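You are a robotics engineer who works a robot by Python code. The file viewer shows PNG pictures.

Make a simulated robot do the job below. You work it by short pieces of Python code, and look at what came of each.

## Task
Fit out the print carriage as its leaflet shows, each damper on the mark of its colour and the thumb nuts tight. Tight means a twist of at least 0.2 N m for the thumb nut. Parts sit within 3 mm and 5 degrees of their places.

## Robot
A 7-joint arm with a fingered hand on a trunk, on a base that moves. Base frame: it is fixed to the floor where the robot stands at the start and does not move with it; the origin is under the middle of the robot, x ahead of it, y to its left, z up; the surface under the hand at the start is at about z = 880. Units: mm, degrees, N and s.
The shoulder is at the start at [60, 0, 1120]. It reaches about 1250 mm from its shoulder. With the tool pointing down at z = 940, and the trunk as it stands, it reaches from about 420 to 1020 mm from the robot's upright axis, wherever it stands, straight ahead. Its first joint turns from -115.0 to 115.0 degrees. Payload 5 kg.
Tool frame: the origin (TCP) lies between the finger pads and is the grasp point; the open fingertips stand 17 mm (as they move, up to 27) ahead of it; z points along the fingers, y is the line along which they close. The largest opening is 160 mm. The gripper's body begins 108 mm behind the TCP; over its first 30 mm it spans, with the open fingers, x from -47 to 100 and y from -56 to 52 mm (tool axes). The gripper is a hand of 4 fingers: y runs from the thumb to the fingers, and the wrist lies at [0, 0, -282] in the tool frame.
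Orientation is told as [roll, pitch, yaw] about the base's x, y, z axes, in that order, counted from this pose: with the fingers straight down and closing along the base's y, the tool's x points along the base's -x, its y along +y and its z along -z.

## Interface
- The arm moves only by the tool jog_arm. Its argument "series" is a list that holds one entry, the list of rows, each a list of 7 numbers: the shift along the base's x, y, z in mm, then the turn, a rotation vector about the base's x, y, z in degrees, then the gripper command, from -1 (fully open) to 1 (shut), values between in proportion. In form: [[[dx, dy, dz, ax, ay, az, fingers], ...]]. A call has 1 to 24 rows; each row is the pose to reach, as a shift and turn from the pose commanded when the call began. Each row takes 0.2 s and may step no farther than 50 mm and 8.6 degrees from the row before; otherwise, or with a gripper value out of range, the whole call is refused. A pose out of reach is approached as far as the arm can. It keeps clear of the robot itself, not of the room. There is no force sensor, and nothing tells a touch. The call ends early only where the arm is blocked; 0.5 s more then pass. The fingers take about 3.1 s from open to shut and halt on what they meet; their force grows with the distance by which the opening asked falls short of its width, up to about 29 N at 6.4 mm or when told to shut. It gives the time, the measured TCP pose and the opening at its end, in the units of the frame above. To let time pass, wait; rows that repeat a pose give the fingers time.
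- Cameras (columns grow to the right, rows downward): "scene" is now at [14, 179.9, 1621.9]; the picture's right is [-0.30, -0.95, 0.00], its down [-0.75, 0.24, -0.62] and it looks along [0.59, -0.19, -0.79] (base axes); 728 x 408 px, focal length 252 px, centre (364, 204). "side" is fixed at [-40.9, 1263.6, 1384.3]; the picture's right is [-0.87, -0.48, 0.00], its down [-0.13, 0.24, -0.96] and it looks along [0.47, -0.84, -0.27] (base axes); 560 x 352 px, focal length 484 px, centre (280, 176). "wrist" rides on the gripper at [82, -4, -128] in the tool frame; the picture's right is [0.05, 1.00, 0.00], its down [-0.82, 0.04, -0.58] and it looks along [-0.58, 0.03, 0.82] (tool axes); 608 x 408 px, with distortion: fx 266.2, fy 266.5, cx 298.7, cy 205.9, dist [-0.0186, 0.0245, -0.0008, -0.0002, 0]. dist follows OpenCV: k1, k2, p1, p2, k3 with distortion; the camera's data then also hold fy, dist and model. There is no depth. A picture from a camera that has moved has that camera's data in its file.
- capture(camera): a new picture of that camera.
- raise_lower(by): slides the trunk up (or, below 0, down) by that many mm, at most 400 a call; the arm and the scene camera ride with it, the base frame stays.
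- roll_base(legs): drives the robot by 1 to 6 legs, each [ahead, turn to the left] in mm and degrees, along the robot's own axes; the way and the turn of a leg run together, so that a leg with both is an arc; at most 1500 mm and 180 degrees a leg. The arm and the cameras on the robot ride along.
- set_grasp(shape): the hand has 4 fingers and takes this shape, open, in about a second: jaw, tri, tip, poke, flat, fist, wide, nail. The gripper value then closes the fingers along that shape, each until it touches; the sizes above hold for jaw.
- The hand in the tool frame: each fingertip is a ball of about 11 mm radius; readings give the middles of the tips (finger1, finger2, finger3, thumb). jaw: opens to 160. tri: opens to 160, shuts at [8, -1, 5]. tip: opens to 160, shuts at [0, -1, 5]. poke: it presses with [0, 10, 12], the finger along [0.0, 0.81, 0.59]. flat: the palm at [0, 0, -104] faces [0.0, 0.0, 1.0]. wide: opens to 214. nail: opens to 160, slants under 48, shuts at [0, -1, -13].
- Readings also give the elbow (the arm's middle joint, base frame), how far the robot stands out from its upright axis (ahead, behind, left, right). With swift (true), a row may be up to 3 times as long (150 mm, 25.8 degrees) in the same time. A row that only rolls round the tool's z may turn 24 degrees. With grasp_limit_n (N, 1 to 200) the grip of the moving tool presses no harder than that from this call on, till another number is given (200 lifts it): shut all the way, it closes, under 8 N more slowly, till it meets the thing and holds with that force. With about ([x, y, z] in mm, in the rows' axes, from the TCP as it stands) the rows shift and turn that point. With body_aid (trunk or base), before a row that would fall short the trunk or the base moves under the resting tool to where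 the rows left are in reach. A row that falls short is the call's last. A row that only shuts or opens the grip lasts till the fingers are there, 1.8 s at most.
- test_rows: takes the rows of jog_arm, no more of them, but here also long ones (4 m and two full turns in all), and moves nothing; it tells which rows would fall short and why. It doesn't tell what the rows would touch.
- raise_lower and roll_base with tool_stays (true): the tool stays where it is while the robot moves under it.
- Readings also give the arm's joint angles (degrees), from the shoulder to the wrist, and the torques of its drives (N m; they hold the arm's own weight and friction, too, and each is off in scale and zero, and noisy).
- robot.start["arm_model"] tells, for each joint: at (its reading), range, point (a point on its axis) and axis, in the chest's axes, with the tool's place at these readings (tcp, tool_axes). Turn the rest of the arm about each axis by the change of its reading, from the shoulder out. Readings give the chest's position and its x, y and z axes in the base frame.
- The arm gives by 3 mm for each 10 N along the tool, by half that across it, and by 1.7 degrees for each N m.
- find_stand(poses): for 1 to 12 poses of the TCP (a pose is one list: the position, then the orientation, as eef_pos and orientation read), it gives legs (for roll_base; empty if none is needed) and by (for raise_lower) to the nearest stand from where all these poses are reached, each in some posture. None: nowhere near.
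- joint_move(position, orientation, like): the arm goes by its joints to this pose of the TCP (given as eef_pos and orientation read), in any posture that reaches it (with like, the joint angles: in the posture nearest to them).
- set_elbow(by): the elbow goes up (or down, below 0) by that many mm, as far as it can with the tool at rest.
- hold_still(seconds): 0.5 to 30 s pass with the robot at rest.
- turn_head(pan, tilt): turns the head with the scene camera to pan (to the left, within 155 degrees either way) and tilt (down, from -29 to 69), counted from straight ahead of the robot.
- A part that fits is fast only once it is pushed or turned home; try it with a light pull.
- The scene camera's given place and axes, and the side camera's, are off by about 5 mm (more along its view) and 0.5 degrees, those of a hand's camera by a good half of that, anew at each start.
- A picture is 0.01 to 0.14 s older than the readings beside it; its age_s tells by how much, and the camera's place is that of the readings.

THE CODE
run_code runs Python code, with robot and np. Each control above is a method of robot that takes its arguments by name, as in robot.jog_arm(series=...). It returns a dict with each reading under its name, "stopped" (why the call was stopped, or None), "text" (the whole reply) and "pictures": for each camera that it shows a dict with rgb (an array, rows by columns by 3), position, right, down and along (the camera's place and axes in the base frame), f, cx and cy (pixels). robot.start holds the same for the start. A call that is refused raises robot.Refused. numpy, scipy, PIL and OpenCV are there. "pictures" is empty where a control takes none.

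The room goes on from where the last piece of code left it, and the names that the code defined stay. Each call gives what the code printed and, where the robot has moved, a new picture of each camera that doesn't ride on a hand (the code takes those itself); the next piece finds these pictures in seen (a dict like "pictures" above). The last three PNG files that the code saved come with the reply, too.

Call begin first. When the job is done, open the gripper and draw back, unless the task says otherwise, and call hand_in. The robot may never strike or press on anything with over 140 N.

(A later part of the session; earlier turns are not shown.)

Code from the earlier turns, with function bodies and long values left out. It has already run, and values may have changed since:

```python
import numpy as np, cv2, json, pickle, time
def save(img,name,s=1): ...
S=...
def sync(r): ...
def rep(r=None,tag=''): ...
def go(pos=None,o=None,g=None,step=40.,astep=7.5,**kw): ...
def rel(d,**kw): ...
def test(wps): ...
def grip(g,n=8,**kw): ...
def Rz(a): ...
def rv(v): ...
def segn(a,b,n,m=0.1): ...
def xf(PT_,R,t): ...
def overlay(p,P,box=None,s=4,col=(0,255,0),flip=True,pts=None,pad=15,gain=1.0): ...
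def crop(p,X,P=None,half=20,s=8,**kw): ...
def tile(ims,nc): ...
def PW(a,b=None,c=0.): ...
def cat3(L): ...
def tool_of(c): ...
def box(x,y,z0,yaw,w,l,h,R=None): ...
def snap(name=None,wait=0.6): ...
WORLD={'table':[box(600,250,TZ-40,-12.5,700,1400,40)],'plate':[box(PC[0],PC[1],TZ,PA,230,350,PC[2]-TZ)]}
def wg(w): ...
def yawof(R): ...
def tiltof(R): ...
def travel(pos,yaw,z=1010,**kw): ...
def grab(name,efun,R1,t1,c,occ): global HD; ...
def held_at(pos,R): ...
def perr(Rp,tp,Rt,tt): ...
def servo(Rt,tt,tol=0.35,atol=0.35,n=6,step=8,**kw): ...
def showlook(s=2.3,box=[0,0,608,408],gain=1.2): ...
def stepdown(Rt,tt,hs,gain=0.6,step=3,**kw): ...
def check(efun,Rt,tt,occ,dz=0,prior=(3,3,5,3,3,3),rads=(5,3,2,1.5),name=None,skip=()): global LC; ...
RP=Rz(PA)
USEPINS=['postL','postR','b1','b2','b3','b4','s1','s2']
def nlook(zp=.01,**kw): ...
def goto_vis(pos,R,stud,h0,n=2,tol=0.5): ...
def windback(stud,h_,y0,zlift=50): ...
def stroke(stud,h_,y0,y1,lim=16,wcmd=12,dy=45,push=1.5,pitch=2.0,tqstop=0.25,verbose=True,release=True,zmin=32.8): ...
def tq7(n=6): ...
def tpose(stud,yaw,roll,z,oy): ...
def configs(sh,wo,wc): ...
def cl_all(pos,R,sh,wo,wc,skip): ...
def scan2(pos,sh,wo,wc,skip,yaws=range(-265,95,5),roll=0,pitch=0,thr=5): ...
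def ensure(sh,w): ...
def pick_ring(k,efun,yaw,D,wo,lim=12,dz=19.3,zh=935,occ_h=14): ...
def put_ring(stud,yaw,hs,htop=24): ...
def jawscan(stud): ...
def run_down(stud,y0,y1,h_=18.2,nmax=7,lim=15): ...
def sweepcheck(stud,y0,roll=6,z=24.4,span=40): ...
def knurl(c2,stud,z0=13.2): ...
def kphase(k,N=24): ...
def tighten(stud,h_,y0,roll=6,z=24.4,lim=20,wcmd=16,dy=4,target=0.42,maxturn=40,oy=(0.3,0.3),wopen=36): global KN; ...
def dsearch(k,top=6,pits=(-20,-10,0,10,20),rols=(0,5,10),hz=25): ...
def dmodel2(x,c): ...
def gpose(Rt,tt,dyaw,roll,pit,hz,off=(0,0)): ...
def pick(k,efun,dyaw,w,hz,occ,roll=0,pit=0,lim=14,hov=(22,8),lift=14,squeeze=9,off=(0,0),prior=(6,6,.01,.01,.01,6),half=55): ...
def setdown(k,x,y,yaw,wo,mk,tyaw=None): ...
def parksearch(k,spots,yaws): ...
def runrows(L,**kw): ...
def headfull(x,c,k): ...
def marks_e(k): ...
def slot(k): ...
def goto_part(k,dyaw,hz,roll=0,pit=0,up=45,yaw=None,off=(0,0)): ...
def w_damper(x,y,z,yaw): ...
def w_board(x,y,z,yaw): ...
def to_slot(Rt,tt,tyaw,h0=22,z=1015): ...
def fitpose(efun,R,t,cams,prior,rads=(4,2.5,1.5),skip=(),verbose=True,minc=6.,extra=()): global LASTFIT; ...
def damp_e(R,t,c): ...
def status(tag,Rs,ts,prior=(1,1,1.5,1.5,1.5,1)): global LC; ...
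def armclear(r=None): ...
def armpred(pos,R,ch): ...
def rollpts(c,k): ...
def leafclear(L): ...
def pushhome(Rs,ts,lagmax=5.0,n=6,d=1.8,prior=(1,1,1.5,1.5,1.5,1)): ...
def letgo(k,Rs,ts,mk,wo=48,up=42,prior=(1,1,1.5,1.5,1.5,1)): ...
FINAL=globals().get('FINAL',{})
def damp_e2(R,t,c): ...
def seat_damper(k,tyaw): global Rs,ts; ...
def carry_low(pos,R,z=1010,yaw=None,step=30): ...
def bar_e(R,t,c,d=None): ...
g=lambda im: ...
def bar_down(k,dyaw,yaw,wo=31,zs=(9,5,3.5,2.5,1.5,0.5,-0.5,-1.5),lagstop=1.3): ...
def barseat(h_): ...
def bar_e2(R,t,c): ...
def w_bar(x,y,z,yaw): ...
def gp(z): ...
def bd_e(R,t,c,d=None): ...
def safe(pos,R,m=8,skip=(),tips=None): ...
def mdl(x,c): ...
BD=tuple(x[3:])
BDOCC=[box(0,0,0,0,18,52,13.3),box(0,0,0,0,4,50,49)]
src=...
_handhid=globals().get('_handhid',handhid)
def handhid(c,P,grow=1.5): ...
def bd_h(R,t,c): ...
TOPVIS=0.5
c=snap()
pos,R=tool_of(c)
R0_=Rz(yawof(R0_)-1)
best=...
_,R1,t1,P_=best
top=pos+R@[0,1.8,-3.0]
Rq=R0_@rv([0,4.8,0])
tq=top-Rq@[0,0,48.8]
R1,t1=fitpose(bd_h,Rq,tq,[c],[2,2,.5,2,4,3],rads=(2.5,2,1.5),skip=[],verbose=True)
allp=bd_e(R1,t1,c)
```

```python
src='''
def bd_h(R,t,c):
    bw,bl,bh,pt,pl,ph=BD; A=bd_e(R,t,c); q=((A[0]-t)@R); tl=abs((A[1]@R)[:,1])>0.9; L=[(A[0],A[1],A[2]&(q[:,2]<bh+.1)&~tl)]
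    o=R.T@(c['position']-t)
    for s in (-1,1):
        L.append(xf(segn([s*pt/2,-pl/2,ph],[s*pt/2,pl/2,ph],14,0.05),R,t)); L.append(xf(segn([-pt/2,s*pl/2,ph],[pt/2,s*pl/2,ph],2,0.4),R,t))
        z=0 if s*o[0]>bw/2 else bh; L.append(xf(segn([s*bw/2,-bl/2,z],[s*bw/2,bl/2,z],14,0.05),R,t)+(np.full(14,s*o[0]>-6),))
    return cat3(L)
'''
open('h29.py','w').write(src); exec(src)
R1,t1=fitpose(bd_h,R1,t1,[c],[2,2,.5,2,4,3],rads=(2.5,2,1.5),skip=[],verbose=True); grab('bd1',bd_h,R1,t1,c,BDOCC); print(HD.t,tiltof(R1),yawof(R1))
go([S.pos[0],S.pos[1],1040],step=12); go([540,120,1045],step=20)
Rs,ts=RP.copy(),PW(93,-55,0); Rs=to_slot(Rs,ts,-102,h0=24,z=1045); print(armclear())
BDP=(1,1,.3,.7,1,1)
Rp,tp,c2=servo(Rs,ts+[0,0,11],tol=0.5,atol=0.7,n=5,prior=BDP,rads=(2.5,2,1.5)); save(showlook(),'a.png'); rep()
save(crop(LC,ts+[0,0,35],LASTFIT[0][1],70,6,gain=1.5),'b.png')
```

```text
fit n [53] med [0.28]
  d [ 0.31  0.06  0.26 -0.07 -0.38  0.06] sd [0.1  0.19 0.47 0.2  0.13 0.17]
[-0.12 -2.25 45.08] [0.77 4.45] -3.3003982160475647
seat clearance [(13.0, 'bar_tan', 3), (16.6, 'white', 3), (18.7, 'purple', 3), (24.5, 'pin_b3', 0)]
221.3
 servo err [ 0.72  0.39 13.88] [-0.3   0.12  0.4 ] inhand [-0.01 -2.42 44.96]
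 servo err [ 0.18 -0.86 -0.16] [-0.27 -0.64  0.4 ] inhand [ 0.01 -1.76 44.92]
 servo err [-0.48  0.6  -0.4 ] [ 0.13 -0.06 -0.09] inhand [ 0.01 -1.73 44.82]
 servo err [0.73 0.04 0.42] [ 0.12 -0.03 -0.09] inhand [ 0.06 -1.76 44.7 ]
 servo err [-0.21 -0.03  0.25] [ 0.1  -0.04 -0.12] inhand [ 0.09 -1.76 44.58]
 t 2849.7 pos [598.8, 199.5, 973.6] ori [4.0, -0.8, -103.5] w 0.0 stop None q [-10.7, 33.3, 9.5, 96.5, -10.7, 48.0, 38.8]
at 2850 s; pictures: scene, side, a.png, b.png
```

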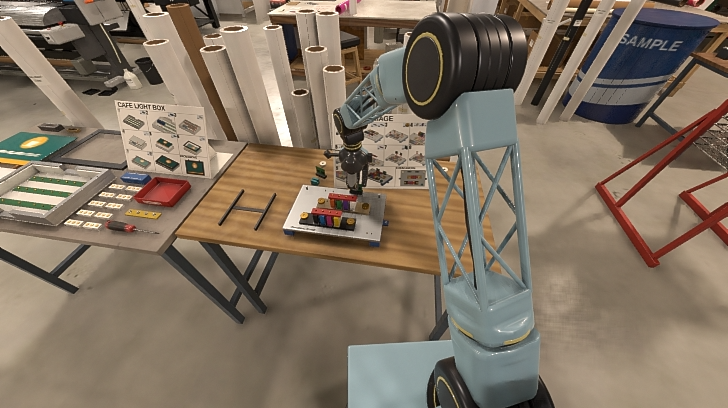

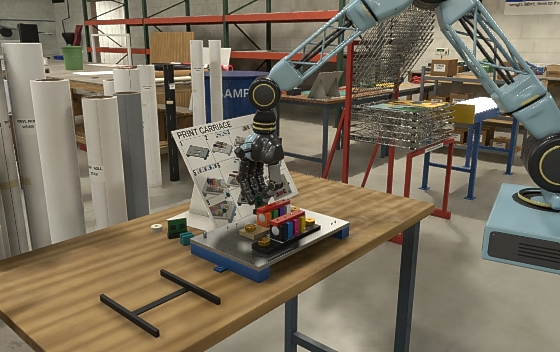

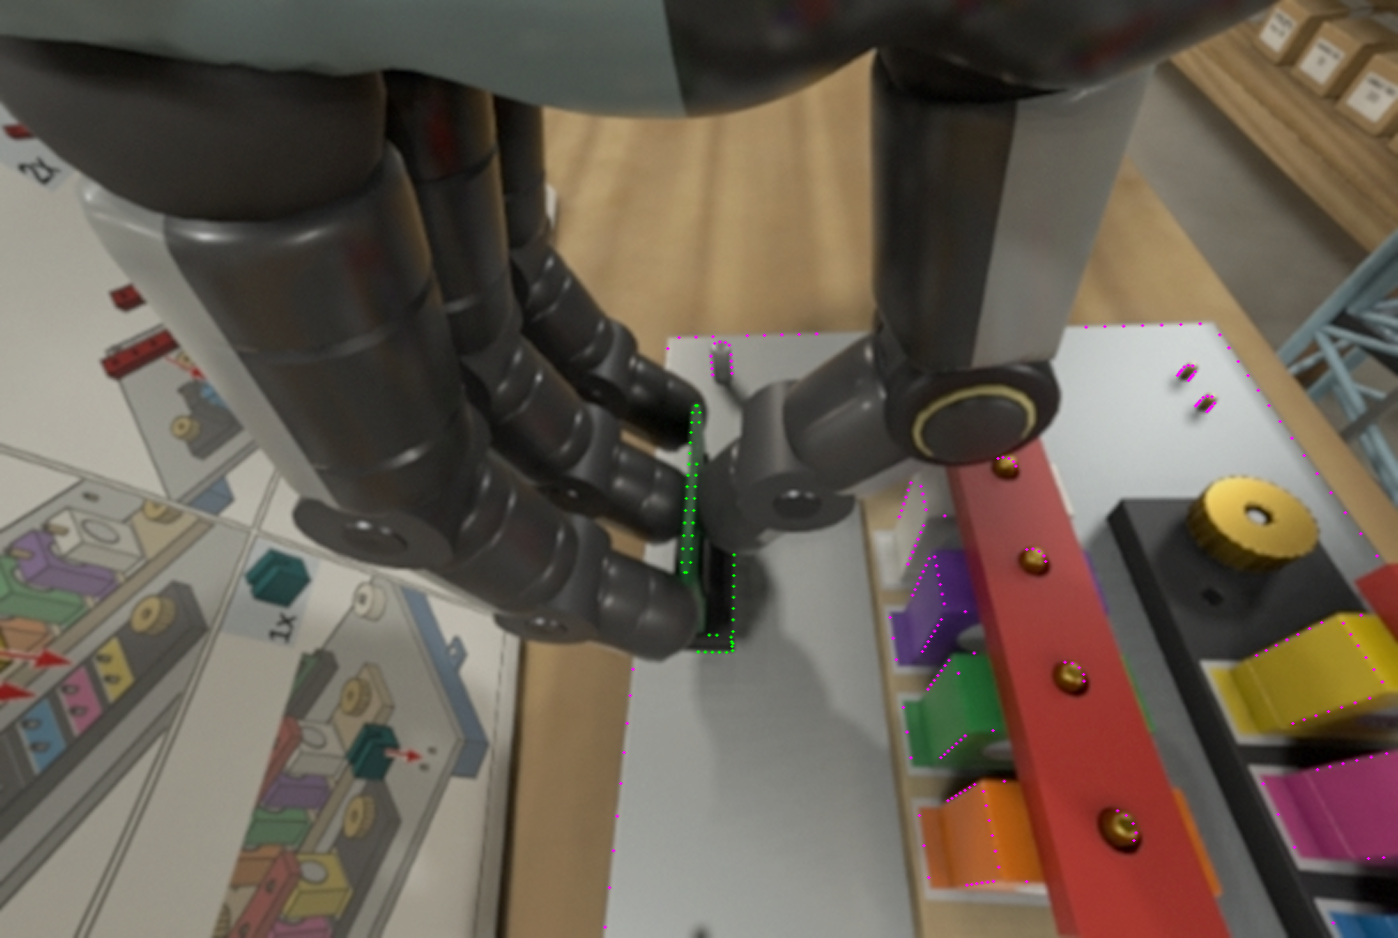

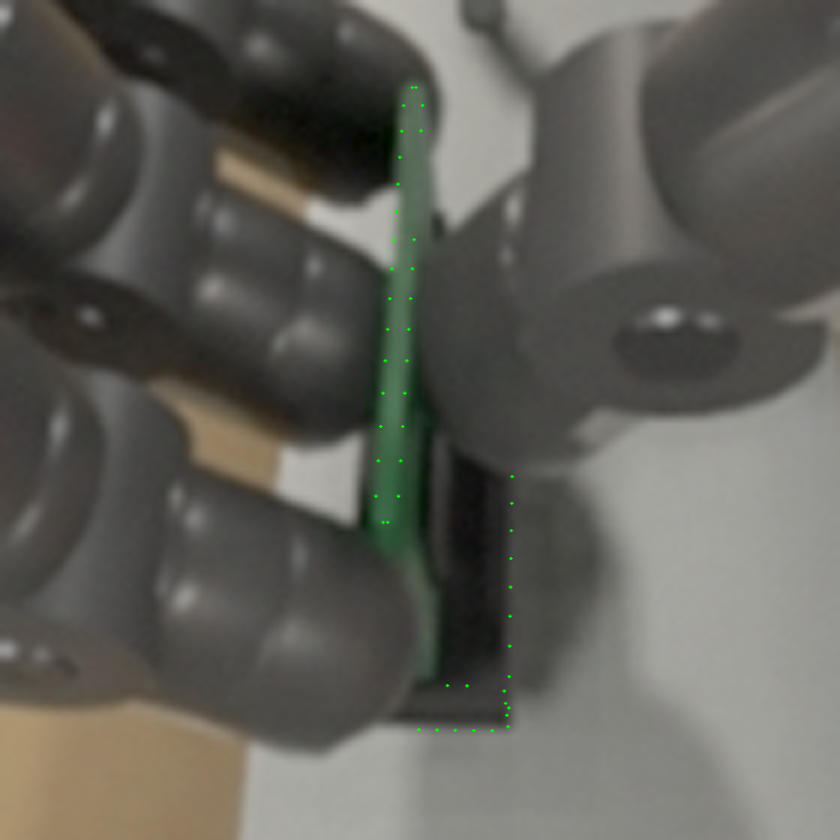

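```python
HD.t=HD.t+[-0.35,0,0.95]; BDP2=(1,1,.05,.7,1,1)
Rp,tp,c2=servo(Rs,ts+[0,0,10],tol=0.45,atol=0.7,n=3,prior=BDP2,rads=(2.5,2,1.5))
Rp,tp,c2=stepdown(Rs,ts,[8.5,7.5,6,4,2],prior=BDP2,rads=(2.5,2,1.5))
save(crop(LC,ts+[0,0,30],LASTFIT[0][1],70,6,gain=1.5),'b.png')
```

```text
servo err [-0.11 -0.36  0.27] [ 0.25 -0.01 -0.1 ] inhand [-0.2  -1.72 45.53]
 h 8.5 err [-0.52 -0.09  8.65] [ 0.23 -0.03 -0.03] slip 0.05 0.07 tool-cmd [-0.12  0.14  0.55] tq [-37.58 -13.58  -0.28]
 h 7.5 err [-0.38  0.18  8.  ] [ 0.28 -0.02 -0.05] slip 0.01 0.04 tool-cmd [-0.24  0.36  1.05] tq [-37.4  -14.22  -0.25]
 h 6 err [0.11 0.22 5.61] [ 0.25 -0.5  -0.05] slip 0.37 0.49 tool-cmd [-0.3   0.51  0.66] tq [-37.47 -13.88  -0.25]
 h 4 err [ 0.02 -0.17  4.3 ] [ 0.56 -0.07  0.08] slip 0.40 0.51 tool-cmd [-0.1  -0.05  0.96] tq [-38.03 -13.3   -0.31]
 h 2 err [-0.55 -0.16  1.49] [0.49 0.61 0.15] slip 0.61 0.73 tool-cmd [-0.09 -0.07  0.44] tq [-37.52 -14.02  -0.27]
at 2856 s; pictures: scene, side, b.png
```

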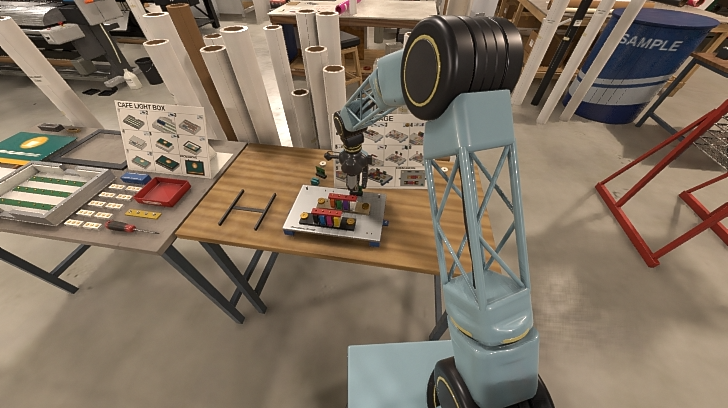

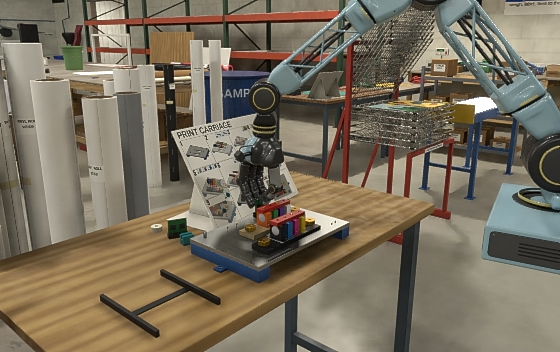

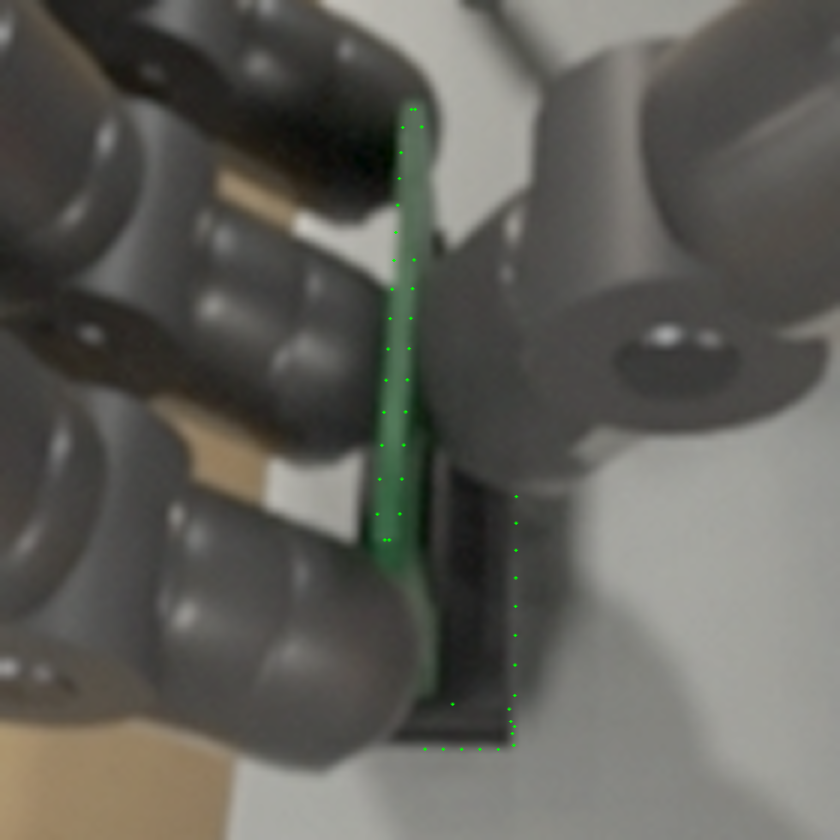

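```python
Rp,tp=pushhome(Rs,ts,lagmax=5.0,n=6,d=1.6,prior=(.5,.5,1.2,.5,.7,.7)); a=crop(LC,ts+[0,0,30],LASTFIT[0][1],70,5,gain=1.5)
lag=tool_of(LC)[0]-S.pos; rel([0,0,max(0,lag[2]-1.3)],step=2); status(' neutral',Rs,ts,(.5,.5,1.2,.5,.7,.7))
grip(wg(14),5); TOPVIS=None; HD.e=bd_e; rel([0,0,35],step=7)
Rp,tp=check(bd_e,Rs,ts,BDOCC,prior=(1,1,2,1.5,1.5,1.5),rads=(3,2,1.5)); WORLD['bdR']=w_board(*ts,yawof(Rs)); FINAL['bdR']=(bd_e,Rs.copy(),ts.copy())
b_=crop(LC,ts+[0,0,30],LASTFIT[0][1],70,5,gain=1.5)
for k in ('b3','b4'): USEPINS.remove(k)
save(tile([a,b_],2),'b.png')
b=WORLD['bd2'][0]; o=[]
for dy in (90,-90):
  for pit in (-25,-20,-15,-10,-5,0,5,10,15,20,25):
    for rol in (-4,0,4):
        pos,R=gpose(b['R'],b['t'],dy,rol,pit,41); o.append((cl_all(pos,R,'jaw',16,2,('bd2',)),dy,pit,rol,armpred(pos,R,[-138,0,1120]),armpred(pos,R,[-40,0,1120])))
for q in sorted(o,key=lambda q:-min(q[0][0],16)+0.1*abs(q[2]))[:12]: print(q)
```

```text
push part [-0.29  0.28  1.17] [0.35 0.29 0.17] tool h 46.22 lag [0.06 0.13 1.26] tq [-36.57 -12.84] 0.0
 push part [-0.22  0.35  1.28] [0.28 0.24 0.16] tool h 45.94 lag [0.12 0.12 2.58] tq [-34.48 -11.93] 0.0
 push part [-0.22  0.46  1.63] [0.62 0.18 0.23] tool h 45.62 lag [ 0.12 -0.03  3.85] tq [-31.44 -10.71] 0.0
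 push part [-0.25  0.32  1.63] [0.45 0.17 0.12] tool h 45.43 lag [0.05 0.07 5.27] tq [-30.03  -9.91] 0.0
 neutral part [-0.26  0.5   1.68] [0.56 0.18 0.21] tool h 45.83 lag [0.07 0.13 1.69] tq [-34.92 -12.7 ] 0.0
check [0.14 0.04 0.32] [ 0.34 -0.33 -0.15]
((16.0, 'leaflet', 4), -90, -10, -4, (970, 58.0), (882, 58.7))
((15.8, 'sens', 3), -90, -10, 0, (961, 73.8), (873, 73.8))
((15.7, 'sens', 1), 90, 10, 0, (961, 73.4), (873, 73.4))
((17.3, 'sens', 1), 90, 15, 4, (991, 65.7), (903, 69.0))
((16.8, 'sens', 3), -90, -15, -4, (991, 66.2), (902, 69.5))
((15.8, 'sens', 3), -90, -15, 0, (981, 81.9), (894, 84.0))
((15.6, 'sens', 1), 90, 15, 0, (982, 81.4), (894, 83.5))
((17.2, 'sens', 1), 90, 20, 4, (1011, 73.8), (923, 77.2))
((16.8, 'sens', 3), -90, -20, -4, (1011, 74.3), (923, 77.6))
((15.0, 'sens', 3), -90, -10, 4, (951, 89.5), (864, 89.5))
((14.8, 'leaflet', 4), 90, 10, 4, (971, 57.5), (882, 58.3))
((15.8, 'sens', 3), -90, -20, 0, (1002, 89.4), (915, 92.4))
at 2865 s; pictures: scene, side, b.png
```

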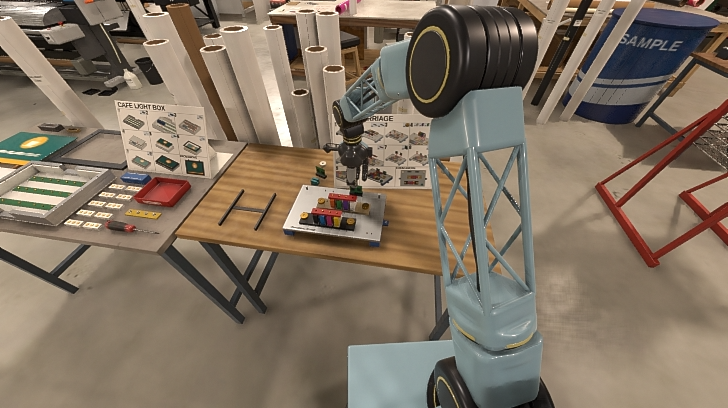

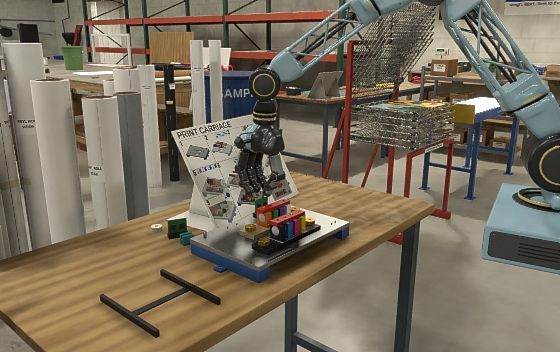

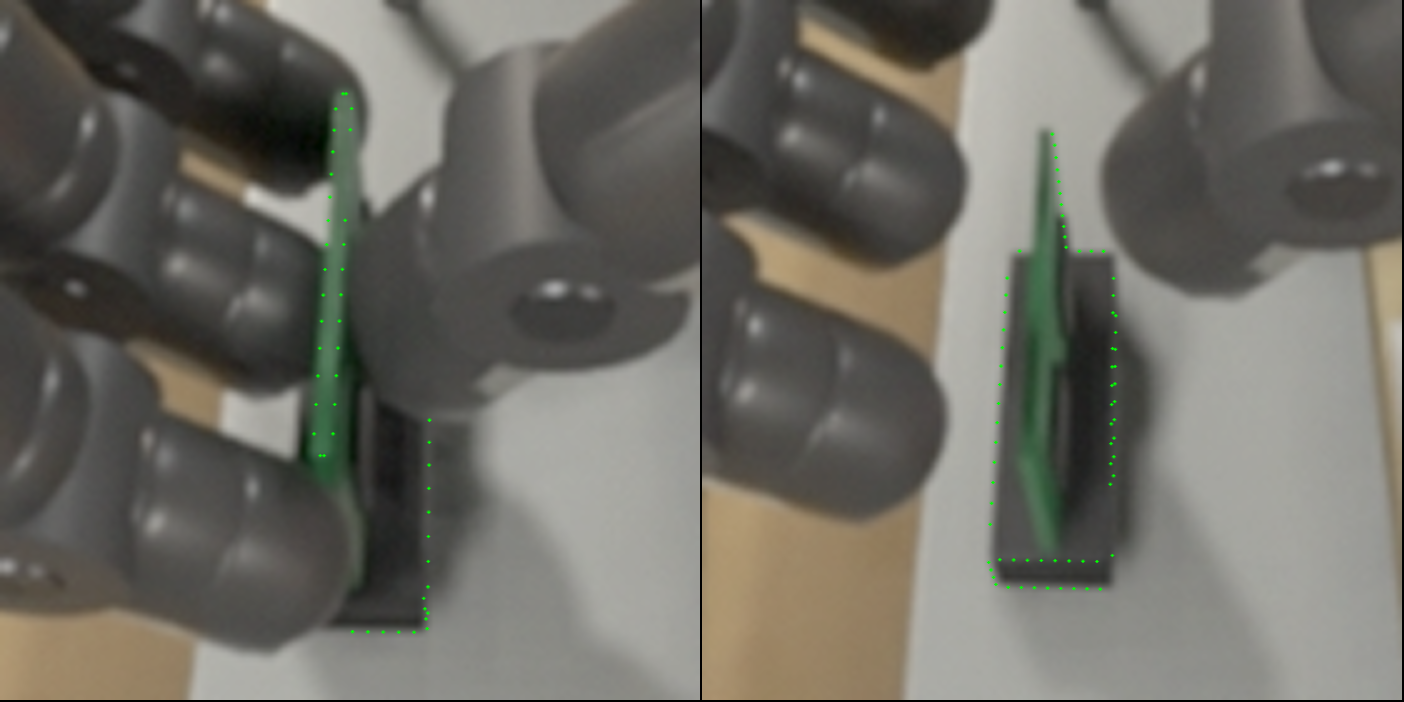

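```python
go([S.pos[0],S.pos[1],1050]); go([580,330,1050],[0,0,-102])
r=robot.roll_base(legs=[[110,0]],tool_stays=True); sync(r); print(r['robot x, y, heading'],r['stopped'],r['chest position']); rep()
go([640,420,1040],[0,0,-110]); 
b=WORLD['bd2'][0]; pos,R=gpose(b['R'],b['t'],-90,4,-10,39)
t=test([(pos+[0,40,80],R),(pos+[0,0,45],R),(pos,R)]); print(t); assert 'short' not in t
safe(pos+[0,40,80],R); go(pos+[0,40,80],R,step=25); safe(pos+[0,0,45],R); go(pos+[0,0,45],R,step=15); rep(); print(armclear())
c=snap(); R1,t1=fitpose(bd_e,b['R'],b['t'],[c],(5,5,.01,.01,.01,5),skip=['bd2']); print(t1,yawof(R1))
save(overlay(c,LASTFIT[0][1],[0,0,608,408],2),'a.png')
```

```text
[-25.4, -1.2, -0.3] None [-24.6, -0.3, 1121.0]
 t 2870.4 pos [582.9, 329.3, 1050.2] ori [0.1, -0.2, -101.9] w 16.1 stop None q [-21.3, 23.8, 12.7, 101.7, -6.4, 55.2, 48.3]
every row is in reach
fingertips at the last pose, as now bent (base frame): [[797.0, 366.0, 914.0], [780.0, 341.0, 919.0], [761.0, 318.0, 924.0], [749.0, 364.0, 919.0]]
 t 2874.4 pos [763.8, 352.5, 968.5] ori [3.9, -9.7, -126.7] w 16.1 stop None q [-27.6, 50.2, 1.9, 65.6, -9.6, 71.8, 68.6]
109.5
fit n [77] med [0.3]
  d [ 0.05 -0.15  0.    0.    0.   -0.32] sd [0.06 0.07 0.01 0.01 0.01 0.2 ]
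[765.63 352.28 879.6 ] -36.265705939094325
at 2875 s; pictures: scene, side, a.png
```

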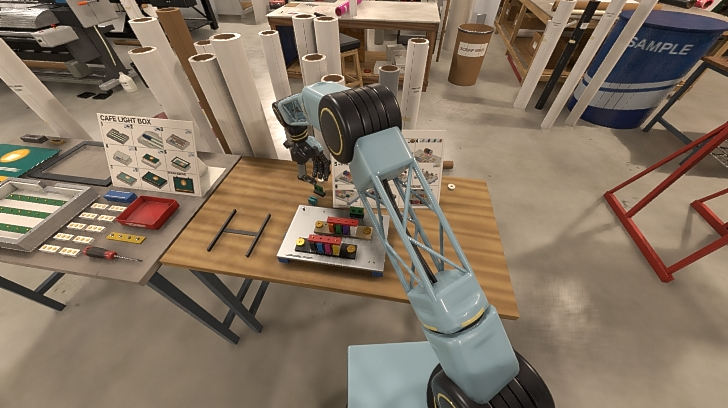

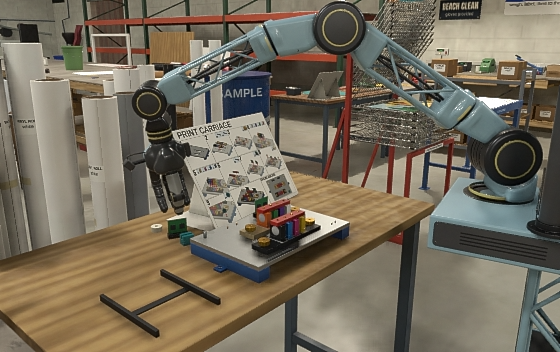

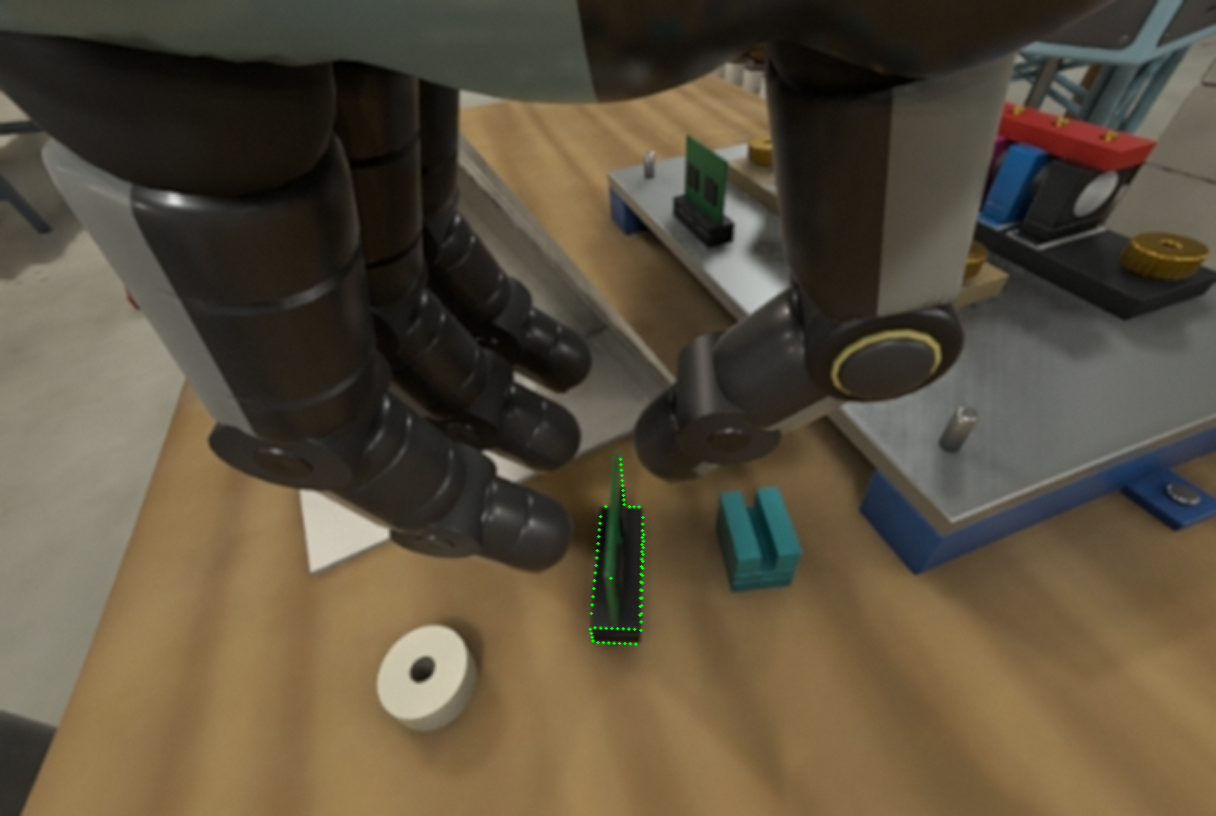

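```python
R1,t1=pick('bd2',bd_e,-90,2,39,BDOCC,roll=4,pit=-10,lim=12,half=80); rep(); print(S.last['fingertips'],armclear())
TOPVIS=1.0
c=snap(); pos,R=tool_of(c); R0_=Rz(-36.2); res=[]
for dy in (0.5,1.5,2.5):
    top=pos+R@[0,dy,5]+[0,0,9.8]; tq=top-R0_@[0,0,48.8]
    R1,t1=fitpose(bd_h,R0_,tq,[c],[2,2,.4,2,4,3],rads=(2.5,2,1.5),skip=[],verbose=True); print(dy,R.T@(t1-pos),tiltof(R1),yawof(R1),len(LASTFIT[0][1])); res.append((R1,t1,LASTFIT[0][1]))
save(tile([crop(c,q[1]+[0,0,30],q[2],60,5,gain=1.6) for q in res],3),'c.png')
```

```text
at [765.65 352.36 879.6 ] -36.3 n 77
 at [765.52 352.34 879.6 ] -36.5 n 75
 at [765.18 351.98 879.6 ] -36.7 n 47
 grip pose err [ 0.47  0.09 -0.3 ]
grip 0.7 [[30.4, 7.0, 6.3], [1.1, 10.1, 6.5], [-29.8, 8.9, 5.7], [0.1, -11.8, 2.8]]
in hand [ 5.66 -3.07 43.45] tilt [-2.78 -0.81] yaw -36.6
lifted  [ 4.44 -3.01 43.4 ] tilt [-8.08  3.28] yaw -36.4 0.6
 t 2883.8 pos [765.8, 353.6, 937.8] ori [4.3, -10.0, -127.5] w 0.6 stop None q [-28.1, 52.0, 1.3, 66.2, -9.5, 69.5, 69.7]
[[30.4, 7.0, 6.3], [1.1, 10.1, 6.5], [-29.9, 8.3, 4.7], [0.1, -11.8, 2.8]] 95.0
fit n [53] med [0.14]
  d [-0.85 -0.06  0.    0.93 -0.34 -0.16] sd [0.13 0.18 0.4  0.2  0.14 0.17]
0.5 [ 6.19 -3.04 43.35] [ 0.93 -0.34] -36.3551080063388 53
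fit n [41] med [0.14]
  d [-1.42  0.84  0.26  3.    0.87  0.11] sd [0.19 0.24 0.32 0.6  0.47 0.22]
1.5 [ 6.5  -3.01 42.96] [3.   0.88] -36.04916774685117 41
fit n [27] med [0.14]
  d [-0.43 -0.53  0.24 -0.72 -0.07  0.05] sd [1.2  0.81 0.34 1.49 1.98 0.42]
2.5 [ 6.03 -0.41 43.18] [-0.72 -0.07] -36.145283200564826 27
at 2884 s; pictures: scene, side, b.png, c.png
```

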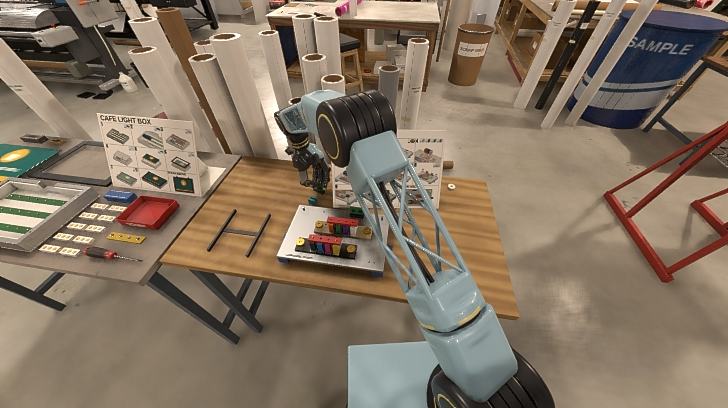

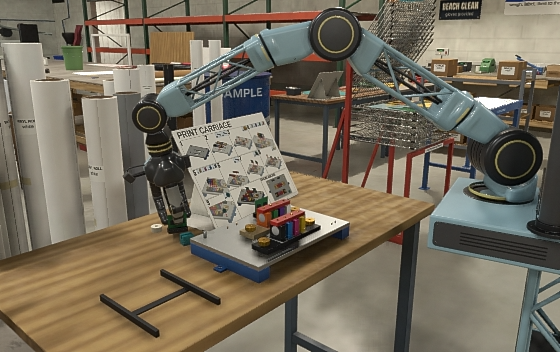

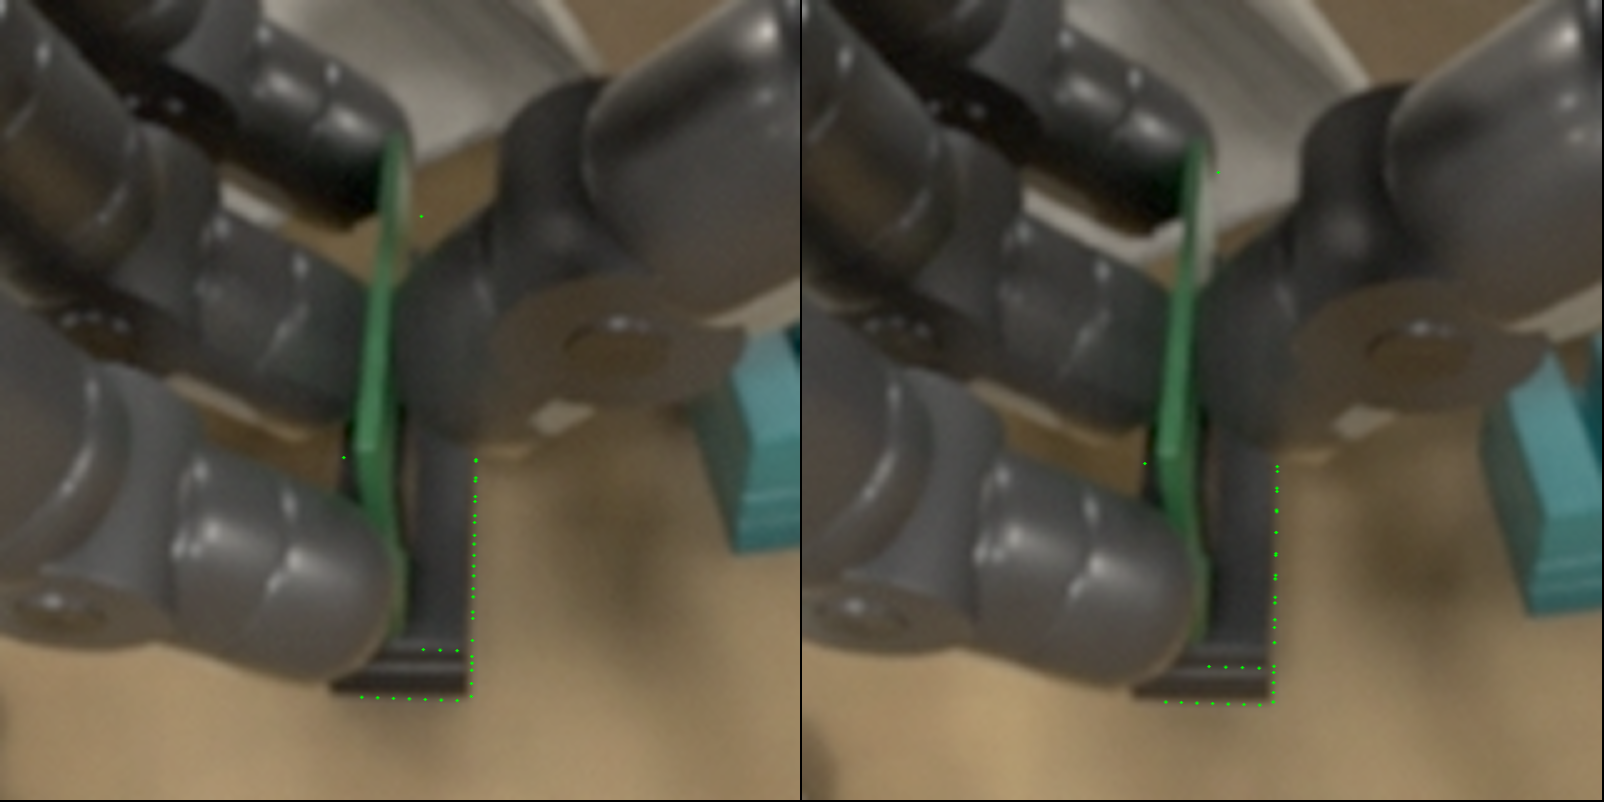

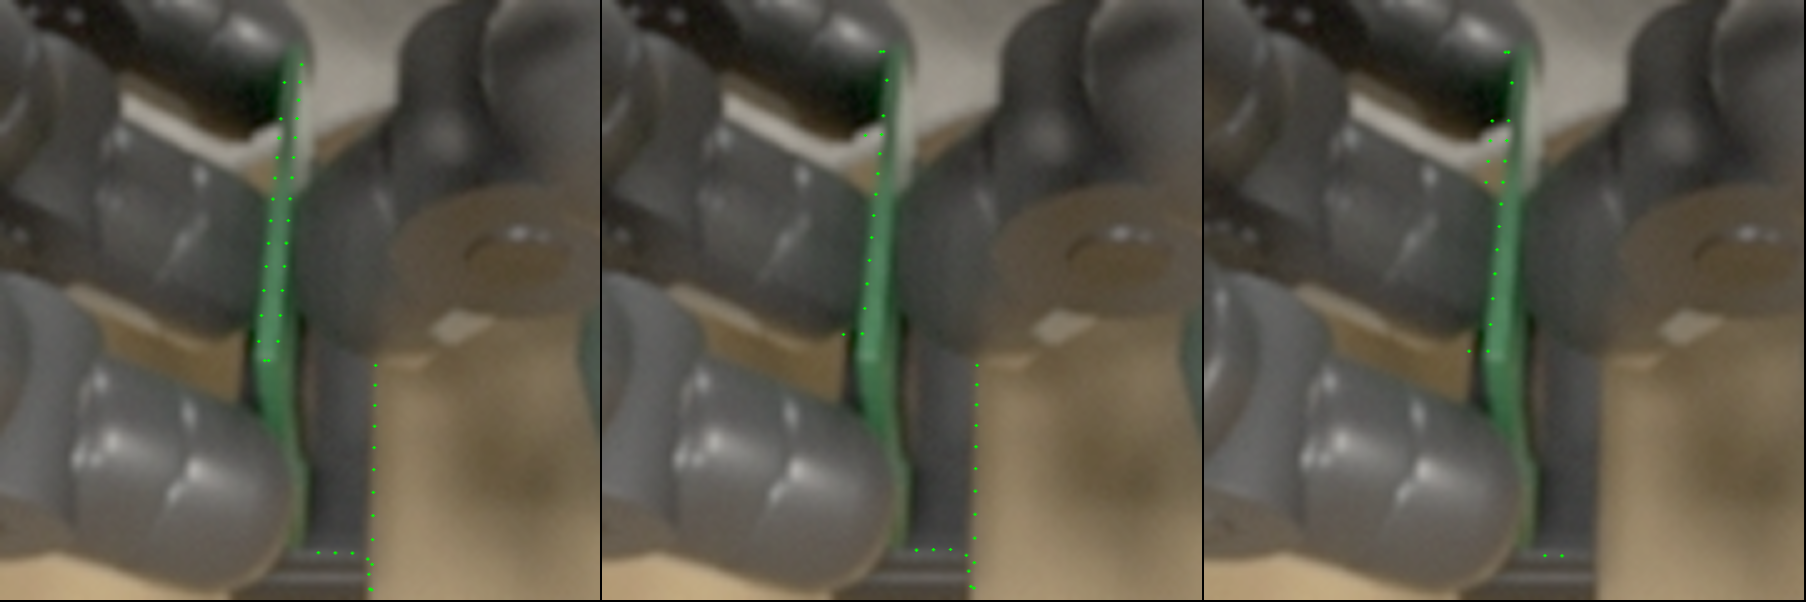

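```python
R1,t1,_=res[0]; grab('bd2',bd_h,R1,t1,c,BDOCC)
go(S.pos+[0,8,45],step=10); go([740,400,1040],step=15); go([640,370,1045],step=20)
Rs,ts=RP.copy(),PW(93,55,0); Rs=to_slot(Rs,ts,-102,h0=24,z=1045); print(armclear())
Rp,tp,c2=servo(Rs,ts+[0,0,10.5],tol=0.45,atol=0.7,n=5,prior=BDP2,rads=(2.5,2,1.5)); save(showlook(),'a.png'); rep()
save(crop(LC,ts+[0,0,35],LASTFIT[0][1],70,6,gain=1.5),'b.png')
```

```text
seat clearance [(18.4, 'pin_b1', 0), (21.5, 'plate', 0), (25.4, 'pin_b2', 1), (27.3, 'bar_tan', 3)]
209.7
 servo err [-0.95  0.08 12.33] [-0.3   0.19 -0.66] inhand [ 6.04 -3.45 43.34]
 servo err [-0.45 -0.5  -0.14] [-0.41  0.03 -0.26] inhand [ 6.03 -3.33 43.35]
 servo err [0.58 0.09 0.64] [-0.34  0.09 -0.25] inhand [ 6.03 -3.35 43.35]
 servo err [-0.43  0.17  0.34] [-0.01  0.06 -0.01] inhand [ 6.17 -3.38 43.32]
 servo err [ 0.88 -0.37  0.04] [0.11 0.03 0.04] inhand [ 6.18 -3.33 43.32]
 servo err [-0.08 -0.21 -0.22] [-0.05  0.01  0.06] inhand [ 6.17 -3.32 43.32]
 t 2897.8 pos [623.2, 308.4, 973.4] ori [4.8, -10.7, -102.8] w 0.1 stop None q [-28.6, 32.8, 5.1, 98.2, -16.9, 54.8, 55.7]
at 2898 s; pictures: scene, side, a.png, b.png
```

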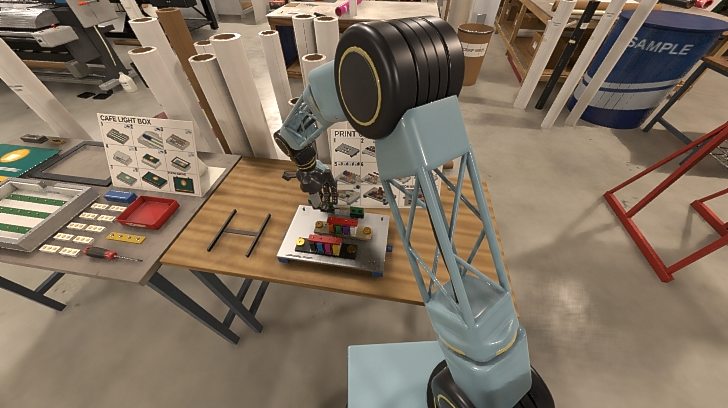

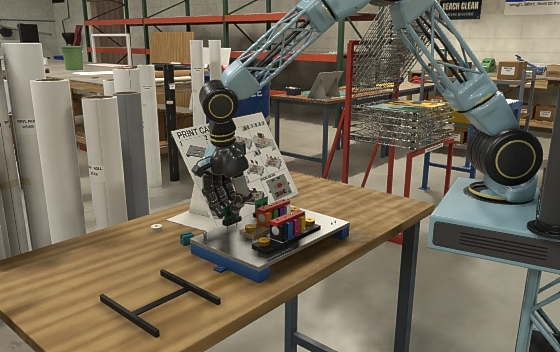

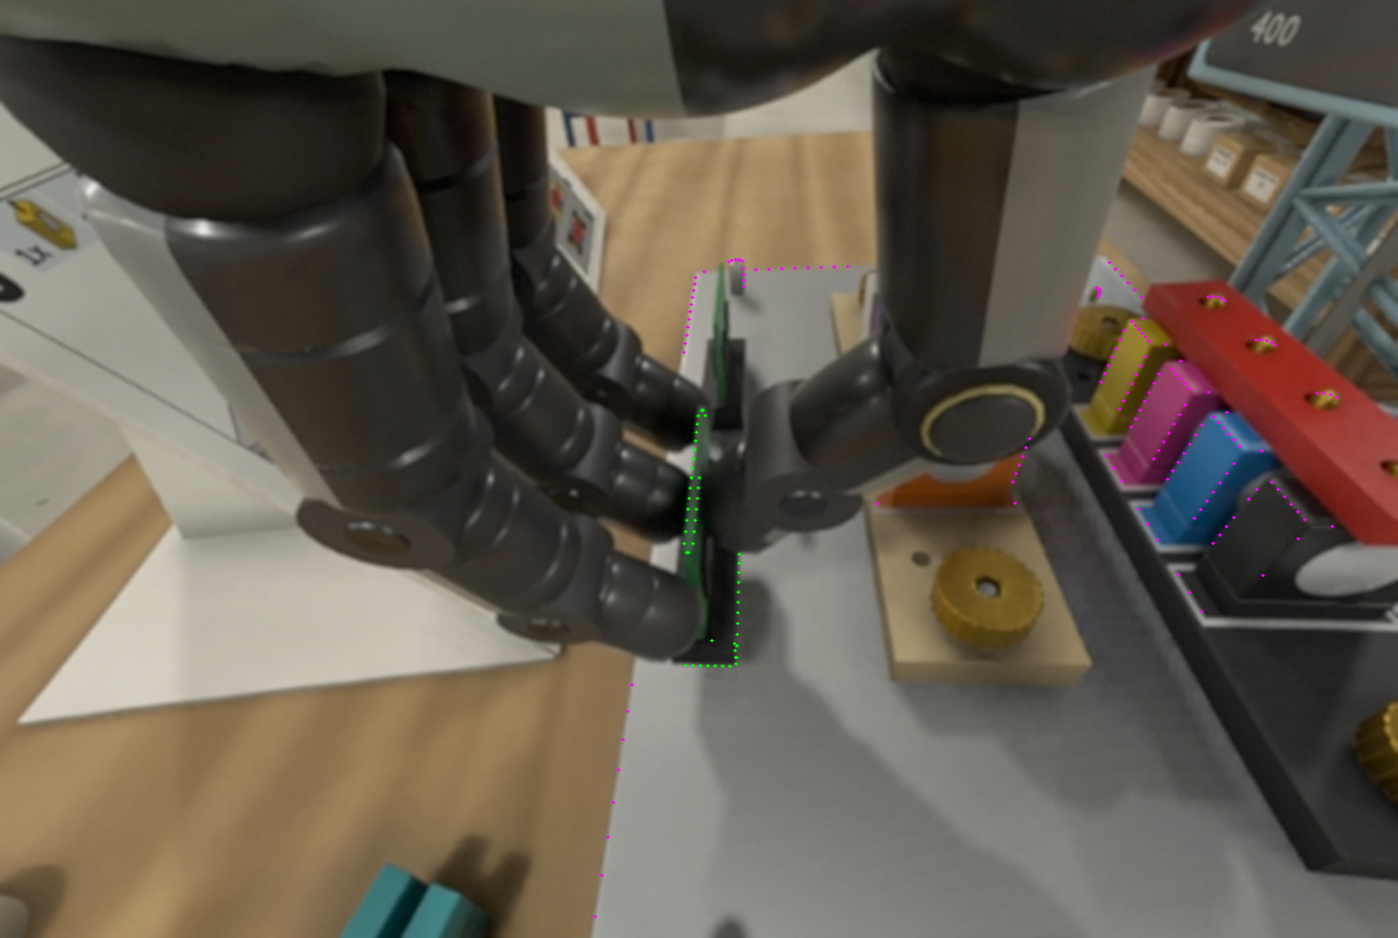

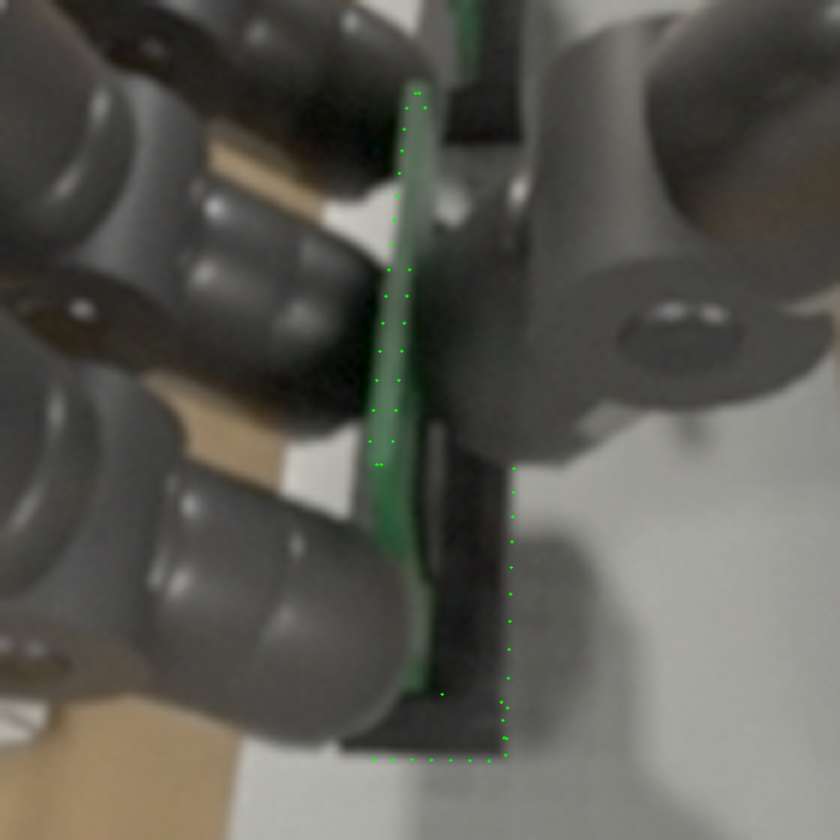

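```python
Rp,tp,c2=stepdown(Rs,ts,[8.5,7.5,6,4,2],prior=BDP2,rads=(2.5,2,1.5)); e,an=perr(Rp,tp,Rs,ts)
ims=[crop(LC,ts+[0,0,30],LASTFIT[0][1],70,4,gain=1.5)]
if e[2]<3 and abs(an).max()<2:
    Rp,tp=pushhome(Rs,ts,lagmax=5.0,n=7,d=1.6,prior=(.5,.5,1.2,.5,.7,.7)); ims.append(crop(LC,ts+[0,0,30],LASTFIT[0][1],70,4,gain=1.5))
    lag=tool_of(LC)[0]-S.pos; rel([0,0,max(0,lag[2]-1.3)],step=2); status(' neutral',Rs,ts,(.5,.5,1.2,.5,.7,.7))
    grip(wg(14),5); TOPVIS=None; HD.e=bd_e; rel([0,0,38],step=7)
    Rp,tp=check(bd_e,Rs,ts,BDOCC,prior=(1,1,2,1.5,1.5,1.5),rads=(3,2,1.5)); WORLD['bdL']=w_board(*ts,yawof(Rs)); FINAL['bdL']=(bd_e,Rs.copy(),ts.copy())
    ims.append(crop(LC,ts+[0,0,30],LASTFIT[0][1],70,4,gain=1.5))
    for k in ('b1','b2'): USEPINS.remove(k)
save(tile(ims,3),'b.png'); rep()
```

```text
h 8.5 err [0.04 0.16 8.28] [ 0.06 -0.05  0.11] slip 0.04 0.15 tool-cmd [-0.19 -0.35 -0.75] tq [-36.99 -13.47   0.09]
 h 7.5 err [0.12 0.13 8.29] [ 0.03 -0.15  0.15] slip 0.09 0.11 tool-cmd [-0.15 -0.27  0.03] tq [-36.3  -13.56   0.09]
 h 6 err [ 0.41 -0.52  5.47] [ 0.03 -0.31  0.25] slip 0.11 0.18 tool-cmd [-0.05 -0.91 -0.49] tq [-37.3  -13.37   0.06]
 h 4 err [0.75 0.13 3.85] [ 0.24 -0.67  0.61] slip 0.21 0.56 tool-cmd [ 0.41 -0.71 -0.65] tq [-36.52 -13.33   0.03]
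 h 2 err [-0.06  0.02  1.76] [ 0.02 -0.27  0.62] slip 0.37 0.47 tool-cmd [ 0.4  -0.57 -0.89] tq [-37.63 -13.47  -0.16]
 push part [ 0.06 -0.08  0.46] [-0.11 -0.4   0.52] tool h 44.35 lag [ 0.45 -0.51 -0.52] tq [-37.26 -12.96] 0.0
 push part [-0.11  0.19  0.32] [-0.02  0.12  0.34] tool h 43.66 lag [ 0.61 -0.61  0.38] tq [-36.45 -13.11] 0.0
 push part [-0.11  0.43  1.12] [0.43 0.03 0.26] tool h 43.09 lag [ 0.31 -1.35  1.41] tq [-34.38 -11.96] 0.4
 push part [-0.18  0.6   1.57] [0.43 0.02 0.27] tool h 42.85 lag [ 0.39 -1.34  2.77] tq [-32.29 -12.22] 0.5
 push part [-0.19  0.62  1.49] [0.36 0.11 0.26] tool h 42.34 lag [ 0.39 -1.35  3.86] tq [-30.09 -10.49] 1.1
 push part [-0.17  0.67  1.42] [0.46 0.09 0.26] tool h 42.19 lag [ 0.35 -1.27  5.31] tq [-28.3  -10.03] 0.7
 neutral part [-0.13  0.5   1.35] [0.44 0.02 0.25] tool h 42.70 lag [ 0.25 -1.3   1.81] tq [-33.39 -12.41] 0.7
check [-0.29  0.4   1.82] [-0.6   0.23 -0.11]
 t 2915.4 pos [622.2, 309.8, 997.3] ori [4.8, -10.8, -103.0] w 14.1 stop None q [-28.7, 31.2, 5.2, 97.3, -16.3, 57.1, 55.0]
at 2915 s; pictures: scene, side, b.png
```

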